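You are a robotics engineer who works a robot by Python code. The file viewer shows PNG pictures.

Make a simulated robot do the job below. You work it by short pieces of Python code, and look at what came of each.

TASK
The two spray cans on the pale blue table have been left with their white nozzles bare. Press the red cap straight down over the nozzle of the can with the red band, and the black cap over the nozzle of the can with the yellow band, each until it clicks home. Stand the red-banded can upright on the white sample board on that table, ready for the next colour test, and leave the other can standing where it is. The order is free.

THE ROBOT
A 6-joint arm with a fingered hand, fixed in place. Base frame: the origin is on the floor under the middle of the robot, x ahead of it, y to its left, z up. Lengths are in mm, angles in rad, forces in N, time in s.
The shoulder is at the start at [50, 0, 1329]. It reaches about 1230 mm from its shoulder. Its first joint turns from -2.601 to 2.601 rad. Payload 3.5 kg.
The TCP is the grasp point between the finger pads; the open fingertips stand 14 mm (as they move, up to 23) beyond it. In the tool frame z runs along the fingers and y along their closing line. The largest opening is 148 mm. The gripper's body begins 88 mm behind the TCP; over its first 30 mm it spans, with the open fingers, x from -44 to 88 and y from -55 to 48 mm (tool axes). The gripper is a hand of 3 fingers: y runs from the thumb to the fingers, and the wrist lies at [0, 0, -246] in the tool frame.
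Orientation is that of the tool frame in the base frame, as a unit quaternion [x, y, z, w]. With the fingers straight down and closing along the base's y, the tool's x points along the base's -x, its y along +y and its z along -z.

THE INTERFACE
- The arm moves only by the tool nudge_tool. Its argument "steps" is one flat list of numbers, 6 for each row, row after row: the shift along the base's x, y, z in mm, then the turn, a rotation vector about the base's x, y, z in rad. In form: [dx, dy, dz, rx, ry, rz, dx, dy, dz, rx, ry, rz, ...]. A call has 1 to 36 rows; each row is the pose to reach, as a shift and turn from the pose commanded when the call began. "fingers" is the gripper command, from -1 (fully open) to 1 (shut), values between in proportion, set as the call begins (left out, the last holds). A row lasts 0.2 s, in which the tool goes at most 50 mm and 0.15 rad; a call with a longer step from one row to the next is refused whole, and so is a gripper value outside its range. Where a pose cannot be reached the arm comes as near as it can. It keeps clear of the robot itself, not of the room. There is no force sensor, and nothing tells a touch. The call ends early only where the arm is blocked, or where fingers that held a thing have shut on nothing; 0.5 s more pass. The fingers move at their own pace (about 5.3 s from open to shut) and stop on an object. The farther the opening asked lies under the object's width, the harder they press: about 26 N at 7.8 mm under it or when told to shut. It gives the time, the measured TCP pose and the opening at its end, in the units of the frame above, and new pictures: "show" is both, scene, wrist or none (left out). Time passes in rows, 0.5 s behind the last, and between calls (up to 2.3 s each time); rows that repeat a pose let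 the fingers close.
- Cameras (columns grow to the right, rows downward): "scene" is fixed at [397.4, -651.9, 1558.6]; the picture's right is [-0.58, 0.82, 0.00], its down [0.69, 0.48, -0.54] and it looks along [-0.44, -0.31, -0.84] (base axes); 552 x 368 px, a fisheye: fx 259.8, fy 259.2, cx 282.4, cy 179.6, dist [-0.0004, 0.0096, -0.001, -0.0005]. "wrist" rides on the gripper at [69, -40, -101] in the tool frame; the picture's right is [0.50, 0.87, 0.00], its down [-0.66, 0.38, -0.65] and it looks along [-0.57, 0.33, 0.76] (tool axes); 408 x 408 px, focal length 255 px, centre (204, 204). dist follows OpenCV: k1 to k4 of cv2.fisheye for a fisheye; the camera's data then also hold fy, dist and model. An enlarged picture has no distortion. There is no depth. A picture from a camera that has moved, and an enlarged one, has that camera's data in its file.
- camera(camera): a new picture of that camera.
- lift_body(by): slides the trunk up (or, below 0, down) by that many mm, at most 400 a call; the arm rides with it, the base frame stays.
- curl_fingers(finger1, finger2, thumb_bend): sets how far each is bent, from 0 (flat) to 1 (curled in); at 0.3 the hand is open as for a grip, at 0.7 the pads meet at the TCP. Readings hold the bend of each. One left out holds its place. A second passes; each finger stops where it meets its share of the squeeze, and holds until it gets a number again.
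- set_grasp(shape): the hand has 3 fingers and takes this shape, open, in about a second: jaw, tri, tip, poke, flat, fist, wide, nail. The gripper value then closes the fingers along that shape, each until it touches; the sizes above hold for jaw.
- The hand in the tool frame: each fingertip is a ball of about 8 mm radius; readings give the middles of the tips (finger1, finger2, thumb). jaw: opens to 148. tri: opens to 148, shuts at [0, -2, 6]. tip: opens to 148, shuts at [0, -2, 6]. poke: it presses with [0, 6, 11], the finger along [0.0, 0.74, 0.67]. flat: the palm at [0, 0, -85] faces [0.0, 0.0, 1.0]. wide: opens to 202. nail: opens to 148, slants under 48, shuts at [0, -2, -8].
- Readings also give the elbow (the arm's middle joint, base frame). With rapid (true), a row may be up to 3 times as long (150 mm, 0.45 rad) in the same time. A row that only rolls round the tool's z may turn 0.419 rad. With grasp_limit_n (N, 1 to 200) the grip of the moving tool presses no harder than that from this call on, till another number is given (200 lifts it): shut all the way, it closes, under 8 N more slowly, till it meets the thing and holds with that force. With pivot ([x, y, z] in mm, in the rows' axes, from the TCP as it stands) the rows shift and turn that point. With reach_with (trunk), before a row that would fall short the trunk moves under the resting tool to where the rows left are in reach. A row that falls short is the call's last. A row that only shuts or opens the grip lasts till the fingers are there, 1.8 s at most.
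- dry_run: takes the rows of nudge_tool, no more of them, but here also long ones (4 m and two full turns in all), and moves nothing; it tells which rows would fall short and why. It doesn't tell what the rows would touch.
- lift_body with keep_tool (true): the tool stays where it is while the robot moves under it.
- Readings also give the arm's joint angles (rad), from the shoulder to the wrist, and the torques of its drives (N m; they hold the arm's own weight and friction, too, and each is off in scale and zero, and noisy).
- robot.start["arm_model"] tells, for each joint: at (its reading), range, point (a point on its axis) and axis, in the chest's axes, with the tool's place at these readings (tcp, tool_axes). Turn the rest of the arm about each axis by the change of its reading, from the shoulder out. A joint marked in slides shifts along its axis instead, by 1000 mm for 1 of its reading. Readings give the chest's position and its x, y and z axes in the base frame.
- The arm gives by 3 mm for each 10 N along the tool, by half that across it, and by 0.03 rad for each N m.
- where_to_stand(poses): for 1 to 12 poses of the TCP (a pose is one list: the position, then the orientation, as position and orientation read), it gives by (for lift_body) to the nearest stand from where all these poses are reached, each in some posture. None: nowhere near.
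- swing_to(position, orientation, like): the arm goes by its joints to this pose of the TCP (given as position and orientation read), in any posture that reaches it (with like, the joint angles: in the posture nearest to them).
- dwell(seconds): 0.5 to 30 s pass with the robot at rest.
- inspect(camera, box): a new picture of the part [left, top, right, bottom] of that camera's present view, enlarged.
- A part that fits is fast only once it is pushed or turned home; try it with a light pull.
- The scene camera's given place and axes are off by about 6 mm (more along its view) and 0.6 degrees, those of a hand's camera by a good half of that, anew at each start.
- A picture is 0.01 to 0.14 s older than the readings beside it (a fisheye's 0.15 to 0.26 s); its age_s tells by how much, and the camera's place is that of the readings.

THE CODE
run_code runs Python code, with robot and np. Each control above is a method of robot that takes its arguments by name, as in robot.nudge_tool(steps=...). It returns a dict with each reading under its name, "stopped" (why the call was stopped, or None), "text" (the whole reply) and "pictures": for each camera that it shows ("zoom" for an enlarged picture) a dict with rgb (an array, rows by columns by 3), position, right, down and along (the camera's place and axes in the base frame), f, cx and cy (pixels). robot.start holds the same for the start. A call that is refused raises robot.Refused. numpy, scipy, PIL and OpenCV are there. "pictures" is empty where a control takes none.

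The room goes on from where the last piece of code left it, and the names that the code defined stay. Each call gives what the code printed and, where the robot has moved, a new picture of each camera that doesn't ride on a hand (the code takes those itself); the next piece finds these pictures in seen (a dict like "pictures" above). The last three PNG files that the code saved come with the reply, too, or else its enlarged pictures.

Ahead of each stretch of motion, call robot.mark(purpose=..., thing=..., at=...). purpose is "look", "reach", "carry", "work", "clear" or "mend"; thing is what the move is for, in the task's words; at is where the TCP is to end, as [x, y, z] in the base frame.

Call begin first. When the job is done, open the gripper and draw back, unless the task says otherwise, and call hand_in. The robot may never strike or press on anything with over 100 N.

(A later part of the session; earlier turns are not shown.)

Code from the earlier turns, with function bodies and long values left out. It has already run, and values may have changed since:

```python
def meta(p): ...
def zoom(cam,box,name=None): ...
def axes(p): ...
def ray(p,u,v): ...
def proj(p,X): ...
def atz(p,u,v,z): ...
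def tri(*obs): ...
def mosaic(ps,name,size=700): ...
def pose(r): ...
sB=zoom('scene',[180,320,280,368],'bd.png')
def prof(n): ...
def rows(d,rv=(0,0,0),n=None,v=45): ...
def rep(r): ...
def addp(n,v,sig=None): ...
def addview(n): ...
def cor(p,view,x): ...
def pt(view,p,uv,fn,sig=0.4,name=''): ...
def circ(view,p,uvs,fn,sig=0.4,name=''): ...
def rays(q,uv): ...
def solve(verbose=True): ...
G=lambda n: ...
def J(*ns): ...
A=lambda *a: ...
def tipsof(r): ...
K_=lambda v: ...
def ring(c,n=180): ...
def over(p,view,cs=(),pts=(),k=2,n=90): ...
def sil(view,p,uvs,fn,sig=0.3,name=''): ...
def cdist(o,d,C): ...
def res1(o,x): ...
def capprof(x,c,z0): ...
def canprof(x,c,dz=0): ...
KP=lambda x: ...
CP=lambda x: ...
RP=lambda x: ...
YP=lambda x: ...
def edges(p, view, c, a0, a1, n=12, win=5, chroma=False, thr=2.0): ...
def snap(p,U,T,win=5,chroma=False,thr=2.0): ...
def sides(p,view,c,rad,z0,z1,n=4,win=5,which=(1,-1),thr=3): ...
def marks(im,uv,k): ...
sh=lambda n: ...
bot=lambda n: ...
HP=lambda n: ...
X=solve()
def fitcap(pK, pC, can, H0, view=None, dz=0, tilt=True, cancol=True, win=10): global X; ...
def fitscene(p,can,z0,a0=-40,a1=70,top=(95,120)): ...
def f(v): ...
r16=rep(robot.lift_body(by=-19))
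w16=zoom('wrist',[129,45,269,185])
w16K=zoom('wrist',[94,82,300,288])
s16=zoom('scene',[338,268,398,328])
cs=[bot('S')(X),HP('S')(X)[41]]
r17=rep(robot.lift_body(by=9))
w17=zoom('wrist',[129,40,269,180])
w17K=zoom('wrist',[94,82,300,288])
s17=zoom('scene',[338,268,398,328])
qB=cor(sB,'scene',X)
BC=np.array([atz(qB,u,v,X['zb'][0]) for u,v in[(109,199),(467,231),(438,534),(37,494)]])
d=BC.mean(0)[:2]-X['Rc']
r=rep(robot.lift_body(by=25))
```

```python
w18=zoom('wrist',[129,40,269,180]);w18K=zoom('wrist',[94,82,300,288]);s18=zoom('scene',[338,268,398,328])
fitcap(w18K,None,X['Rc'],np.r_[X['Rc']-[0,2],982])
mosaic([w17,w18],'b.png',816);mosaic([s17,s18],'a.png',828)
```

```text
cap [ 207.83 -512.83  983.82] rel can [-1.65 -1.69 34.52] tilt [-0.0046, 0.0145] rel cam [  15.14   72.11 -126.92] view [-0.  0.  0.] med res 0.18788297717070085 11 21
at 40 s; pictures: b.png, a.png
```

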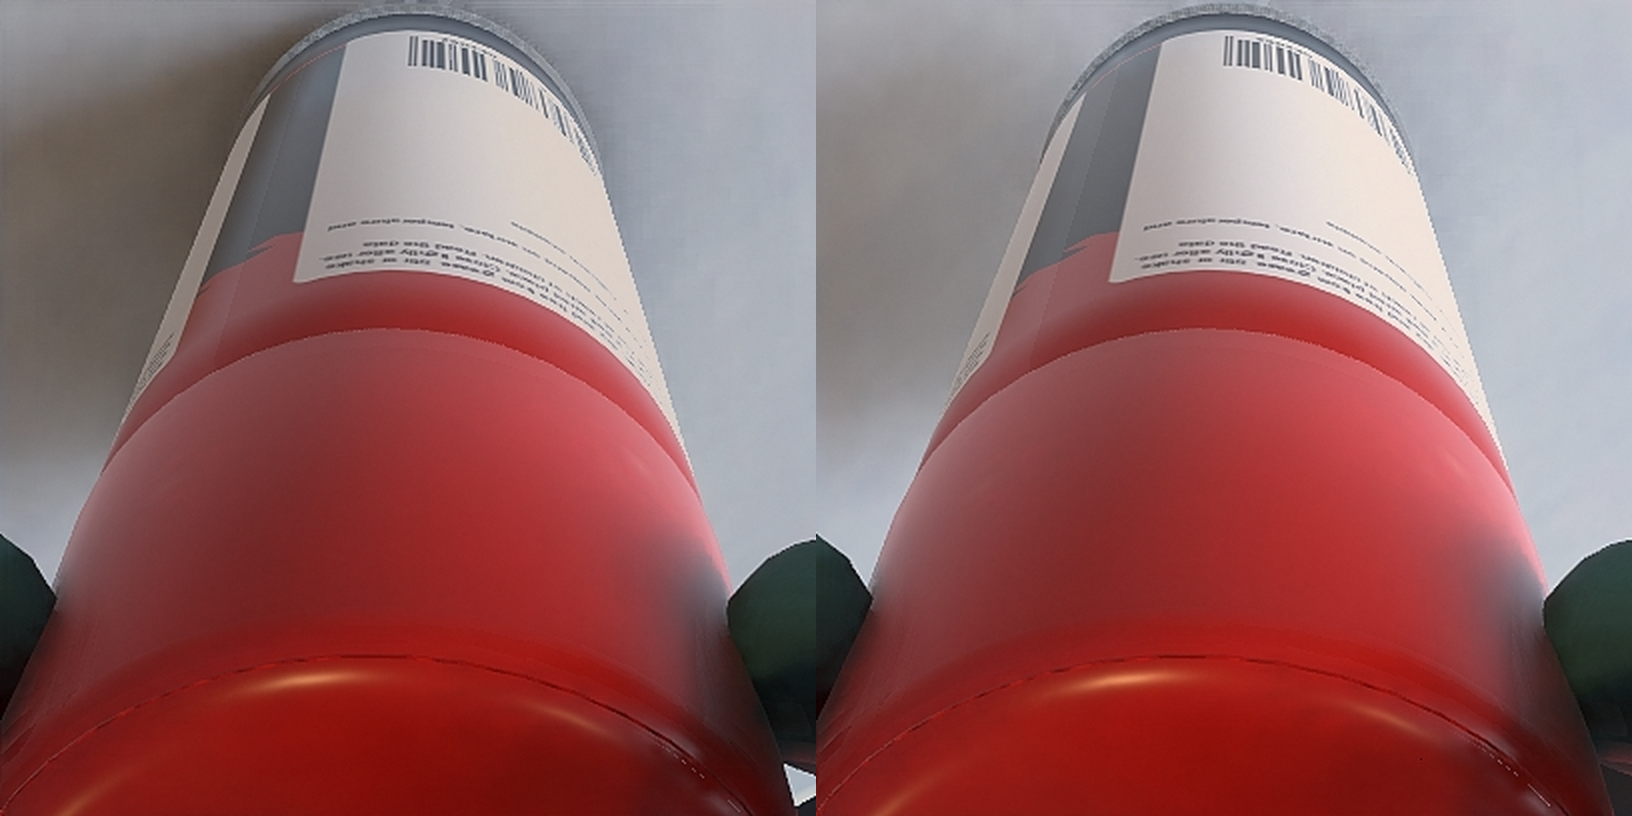

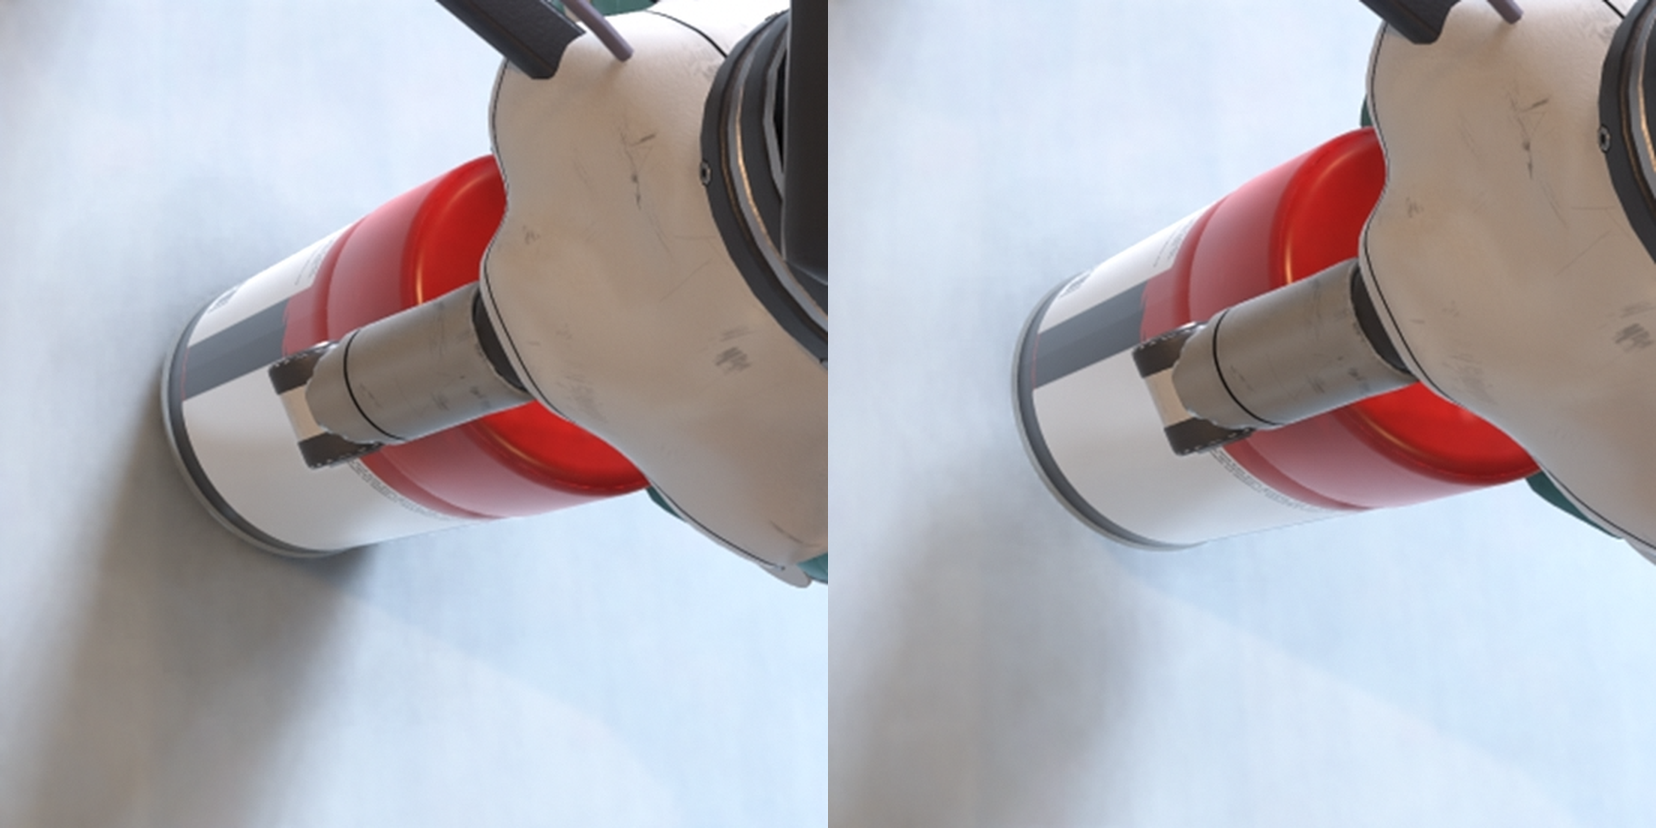

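```python
robot.mark(purpose='carry',thing='red-banded can',at=[557,-727,993])
r19=rep(robot.nudge_tool(steps=rows([350,-215,0],n=20),show='wrist'));print(r19['chest axes'])
w19=zoom('wrist',[129,40,269,180]);w19K=zoom('wrist',[94,82,300,288]);s19=zoom('scene',[180,320,280,368])
fitcap(w19K,None,BC.mean(0),np.r_[BC.mean(0)[:2],982])
mosaic([r19['pictures']['wrist'],w19],'b.png',816);mosaic([s19],'a.png',828)
```

```text
{'stopped': None, 'clock': 44.2, 'position': [557.6, -724.8, 1013.5], 'orientation': [-0.435, 0.9, 0.0, 0.0], 'grip_width': 62.6, 'bend': [0.54, 0.56, 0.52], 'fingertips': [[32.5, 19.5, 4.9], [-29.9, 16.8, 5.4], [-0.2, -38.9, 4.7]], 'joint angles': [0.96, 0.0, 0.227, 0.216, 0.0, -1.571, 2.85], 'joint torques': [-0.39, 0.02, 0.19, 0.26, 0.01, 0.07, 0.04], 'chest position': [-0.3, -1.1, 1259.2], 'trunk travel left (down, up)': [-774.0, 196.0]}
[[1.0, 0.0, -0.0002], [0.0, 1.0, 0.0004], [0.0002, -0.0004, 1.0]]
cap [ 559.56 -727.98  984.14] rel can [ 0.54  0.39 34.85] tilt [-0.0105, 0.0152] rel cam [  14.96   72.16 -127.  ] view [ 0. -0. -0.] med res 0.26599967810199504 11 21
at 44 s; pictures: scene, b.png, a.png
```

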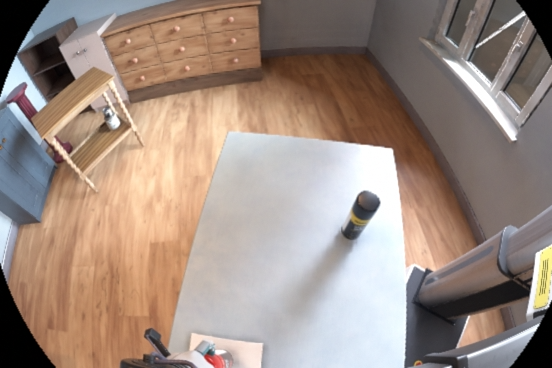

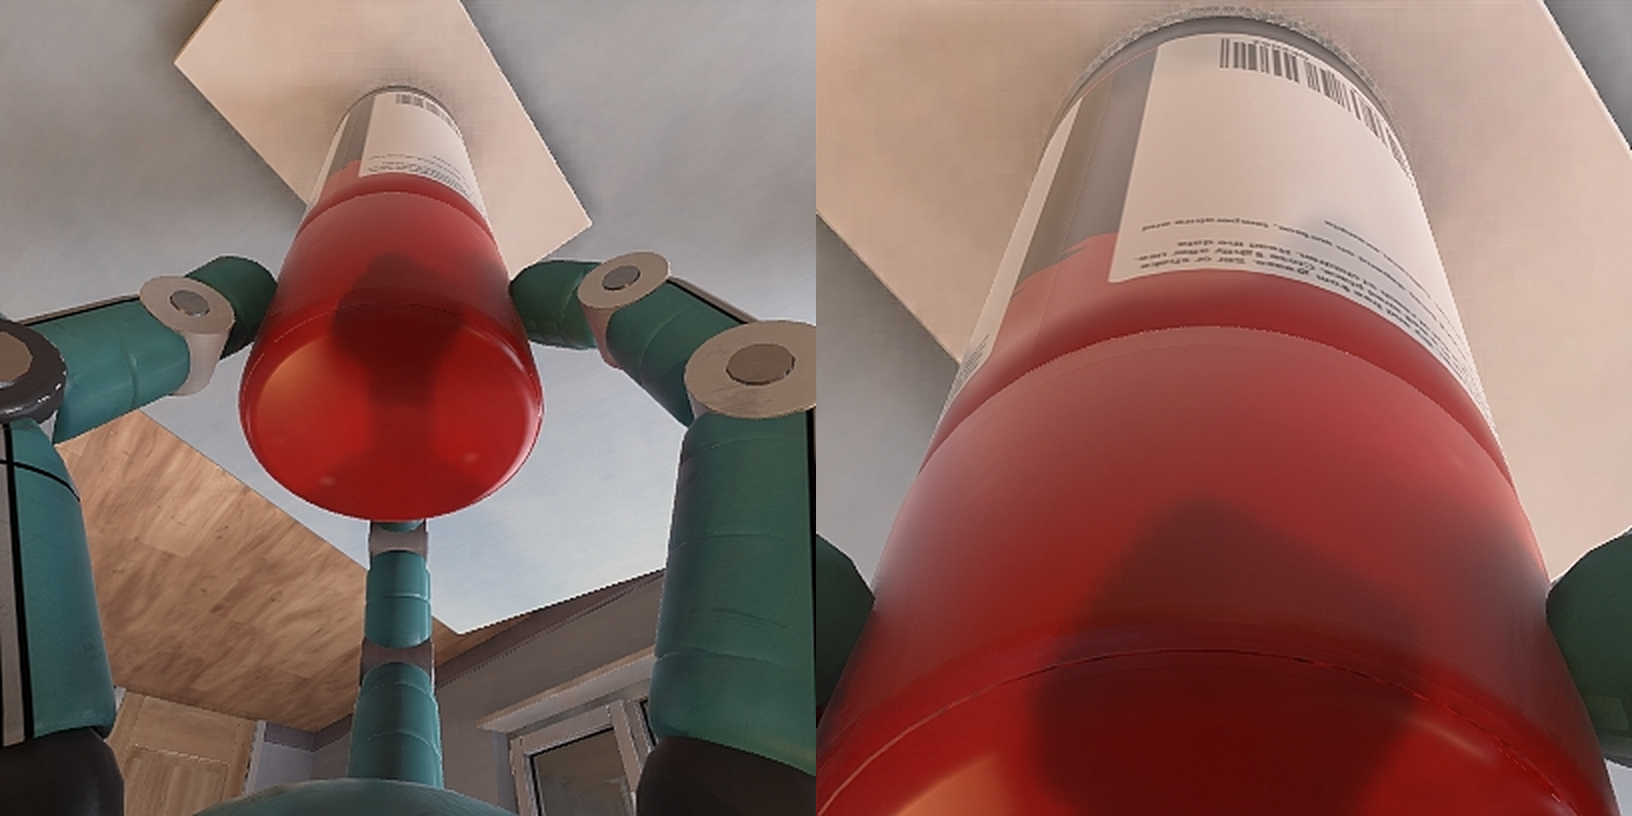

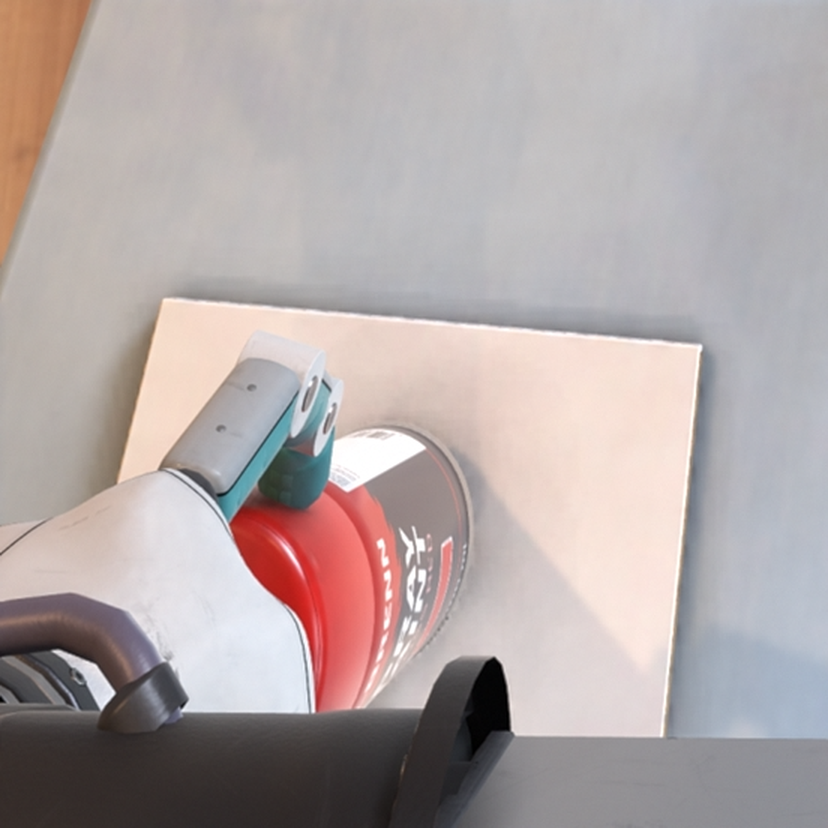

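```python
r20=rep(robot.lift_body(by=-19));print(r20['chest axes'])
w20=zoom('wrist',[129,40,269,180]);w20K=zoom('wrist',[94,82,300,288]);s20=zoom('scene',[180,320,280,368])
fitcap(w20K,None,BC.mean(0),np.r_[BC.mean(0)[:2],964])
mosaic([w20,s20],'b.png',816)
```

```text
{'stopped': None, 'clock': 45.2, 'position': [557.7, -723.7, 994.8], 'orientation': [-0.435, 0.9, -0.001, 0.001], 'grip_width': 62.5, 'bend': [0.55, 0.56, 0.52], 'fingertips': [[32.5, 19.5, 4.9], [-29.5, 16.5, 4.5], [-0.2, -38.9, 4.7]], 'joint angles': [0.96, 0.0, 0.227, 0.216, 0.0, -1.569, 2.85], 'joint torques': [0.08, 0.04, -1.92, -1.63, -0.03, -0.3, 0.0], 'chest position': [-0.8, 0.0, 1241.2], 'trunk travel left (down, up)': [-755.0, 215.0]}
[[1.0, 0.0, 0.0], [0.0, 1.0, 0.0], [0.0, 0.0, 1.0]]
cap [ 559.23 -726.72  964.96] rel can [ 0.22  1.66 15.66] tilt [-0.0104, 0.0088] rel cam [  14.95   72.03 -126.58] view [ 0. -0. -0.] med res 0.2154069698973216 11 21
at 45 s; pictures: scene, b.png
```

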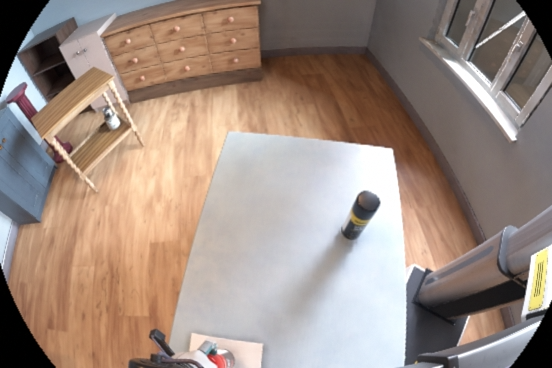

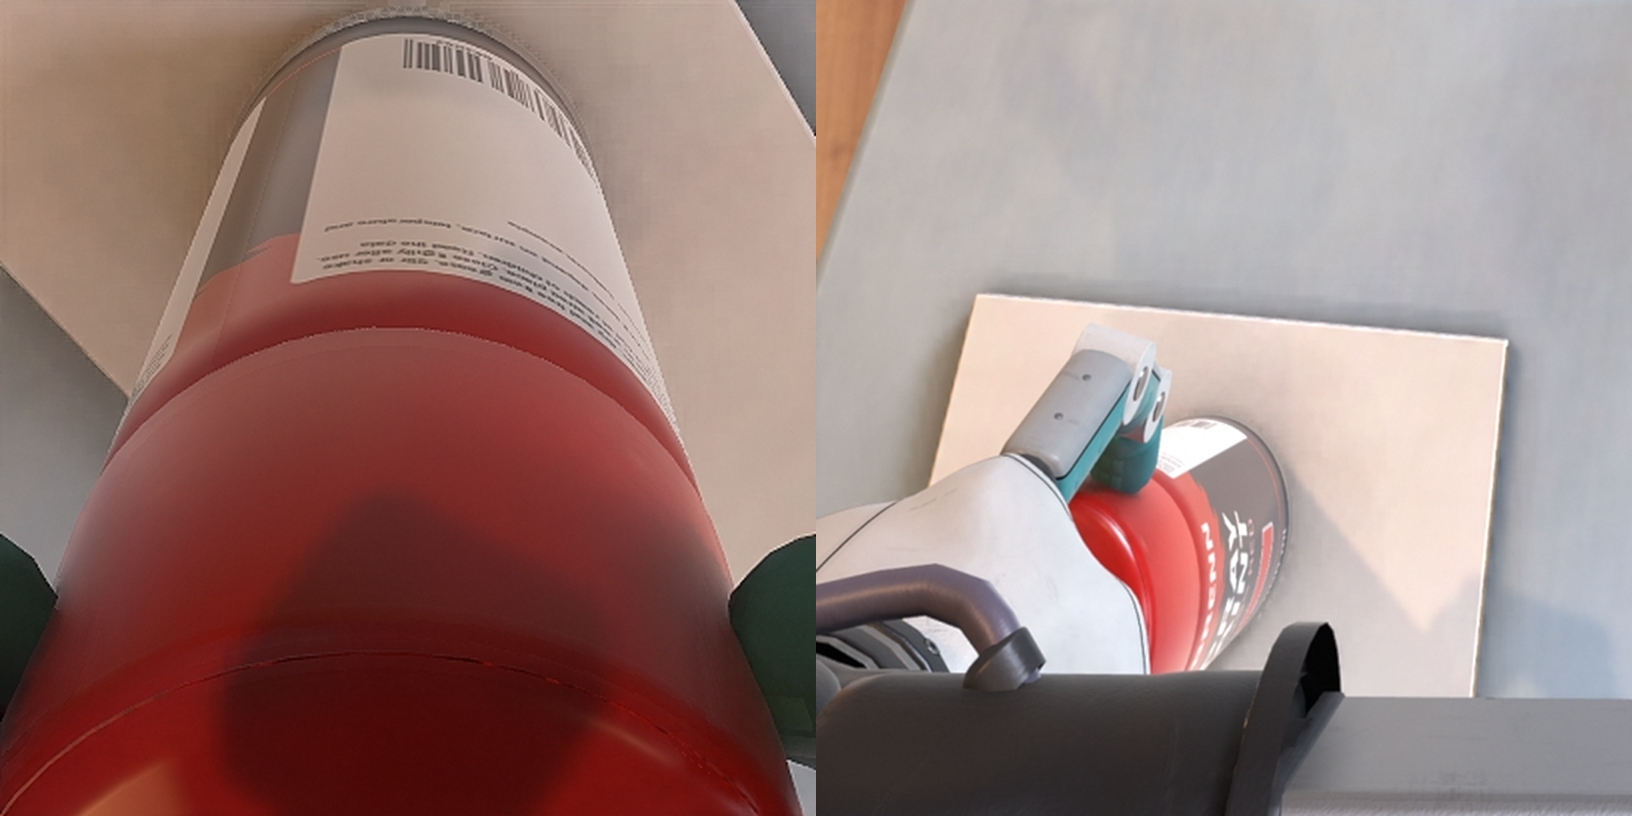

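```python
robot.mark(purpose='clear',thing='red-banded can',at=[557,-725,1135])
r=rep(robot.nudge_tool(steps=[0]*6,fingers=-1))
assert r['grip_width']>90
r21=rep(robot.lift_body(by=140))
W21=robot.camera(camera='wrist')['pictures']['wrist'];w21=zoom('wrist',[134,15,274,155]);s21=zoom('scene',[180,320,280,368]);sY2=zoom('scene',[336,184,396,244])
fitcap(w21,None,BC.mean(0),np.r_[560,-728,964])
X['S']=np.r_[X['Yc'],951.7]
mosaic([W21,w21],'a.png',816);mosaic([s21,over(sY2,'scene',[bot('S')(X),HP('S')(X)[41]],k=1.5,n=30)],'b.png',816)
```

```text
{'stopped': None, 'clock': 47.5, 'position': [557.9, -724.0, 993.8], 'orientation': [-0.435, 0.9, 0.0, 0.0], 'grip_width': 148.0, 'bend': [0.3, 0.3, 0.3], 'fingertips': [[71.2, 40.5, 5.9], [-72.0, 41.4, 6.3], [0.2, -82.0, 6.5]], 'joint angles': [0.96, 0.0, 0.227, 0.216, 0.0, -1.571, 2.85], 'joint torques': [0.02, 0.03, 0.23, 0.01, -0.01, 0.02, 0.0], 'chest position': [-0.3, 0.2, 1239.3], 'trunk travel left (down, up)': [-755.0, 215.0]}
{'stopped': None, 'clock': 49.6, 'position': [557.6, -725.2, 1133.1], 'orientation': [-0.435, 0.9, 0.0, 0.0], 'grip_width': 148.1, 'bend': [0.3, 0.3, 0.3], 'fingertips': [[71.2, 40.5, 5.9], [-72.0, 41.4, 6.3], [0.2, -82.0, 6.5]], 'joint angles': [0.96, 0.0, 0.227, 0.216, 0.0, -1.571, 2.85], 'joint torques': [0.08, 0.03, 0.1, -0.15, -0.01, 0.02, 0.0], 'chest position': [0.5, -1.2, 1379.6], 'trunk travel left (down, up)': [-895.0, 75.0]}
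cap [ 559.48 -728.08  963.47] rel can [ 0.46  0.3  14.18] tilt [-0.0005, 0.0011] rel cam [  15.79   71.17 -266.37] view [0. 0. 0.] med res 0.16848706596870963 10 21
at 50 s; pictures: scene, a.png, b.png
```

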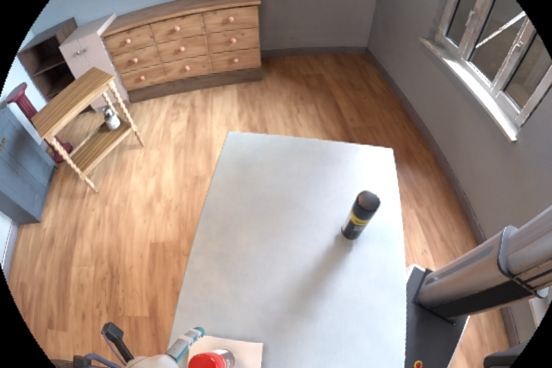

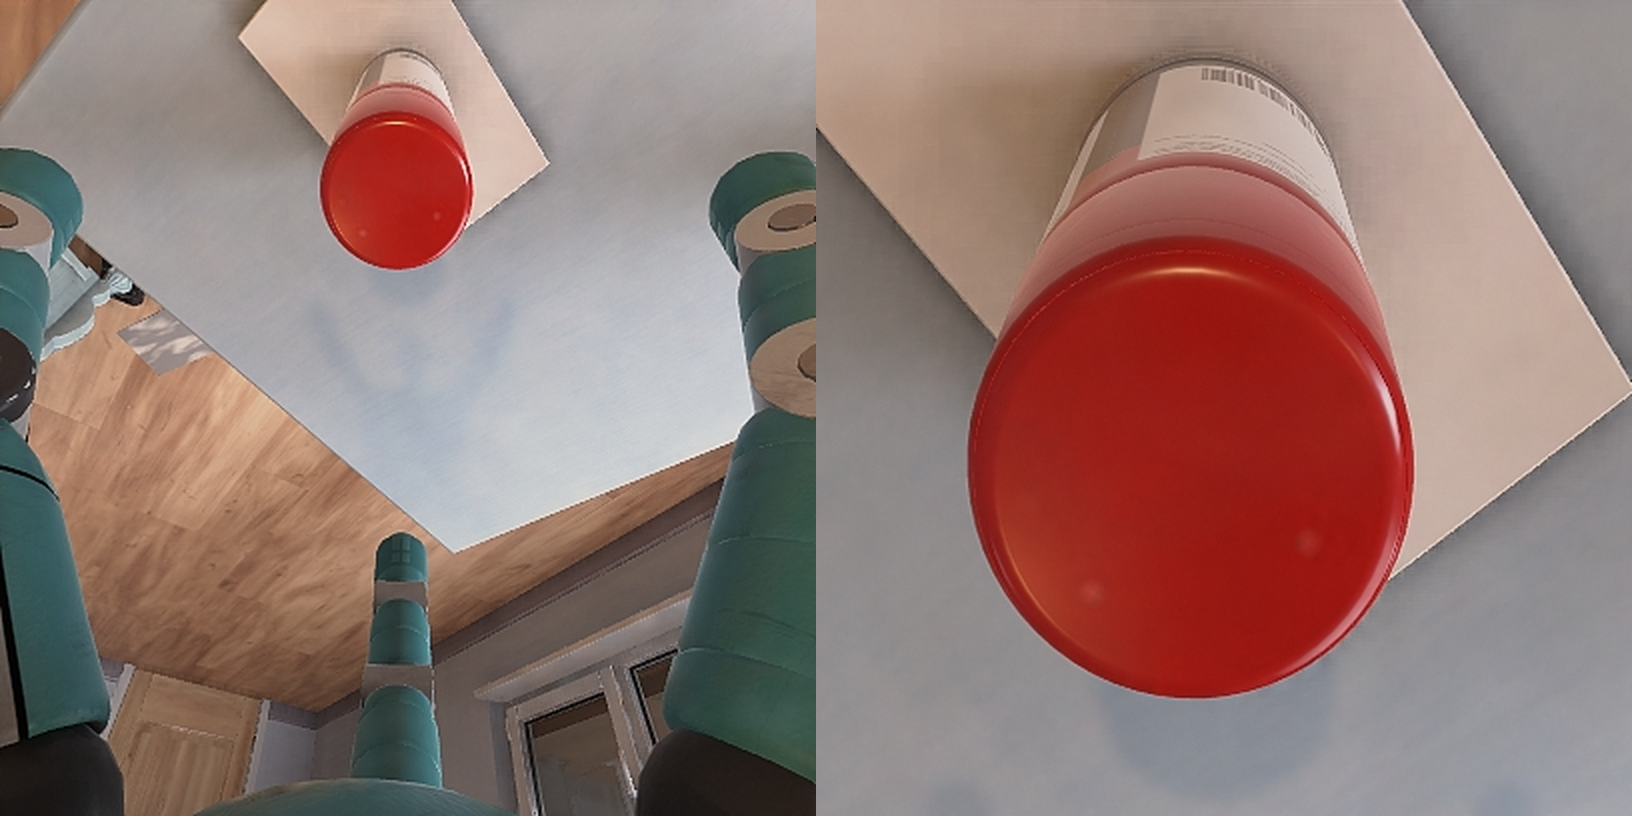

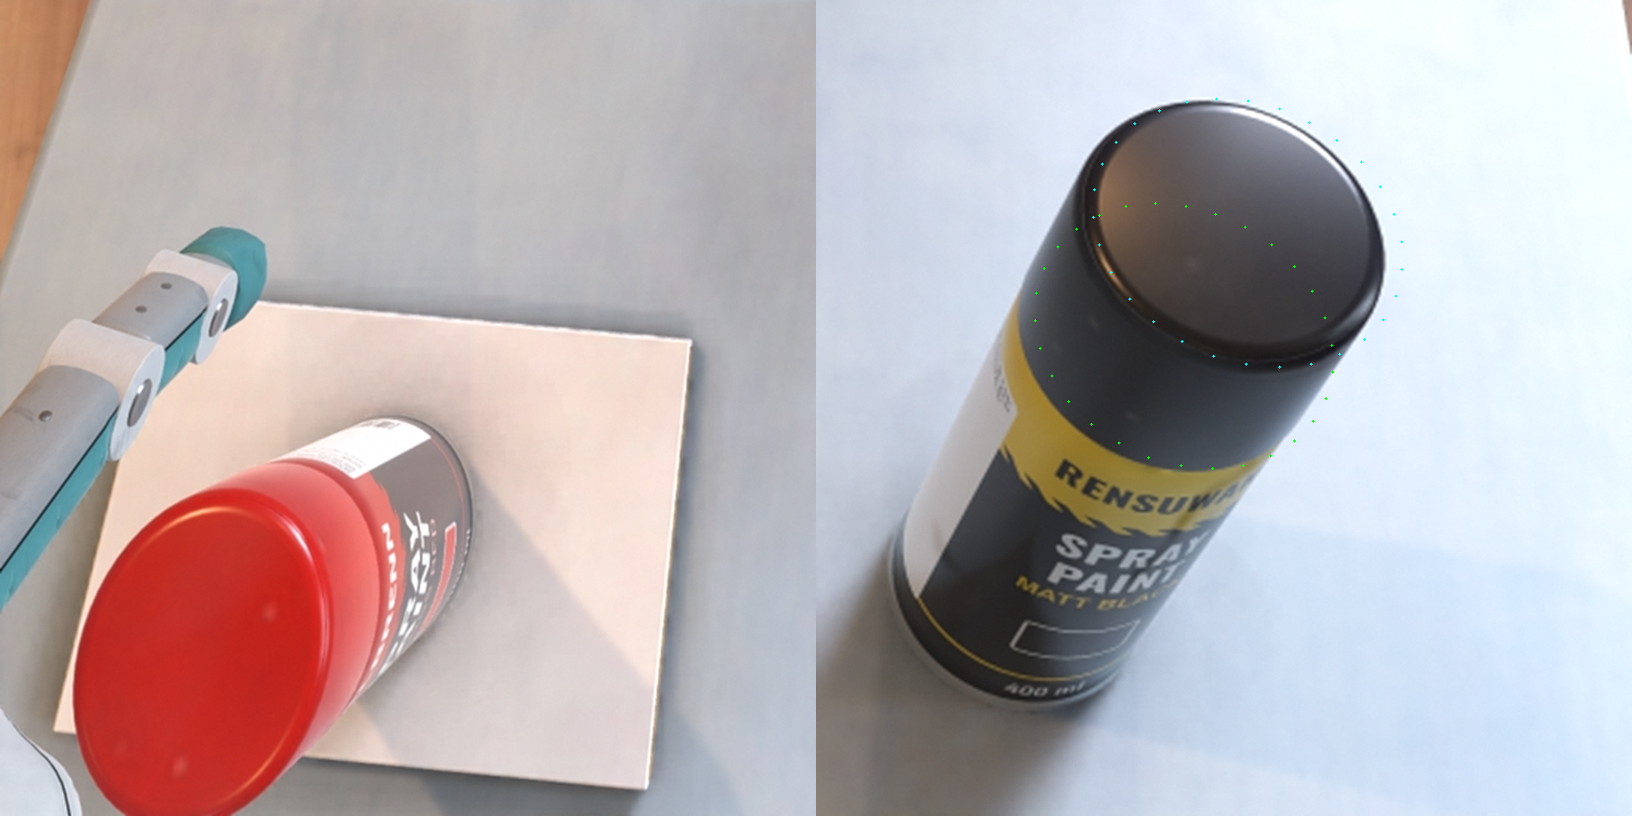

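Request:
hand_in()

```text
Handed in.
```

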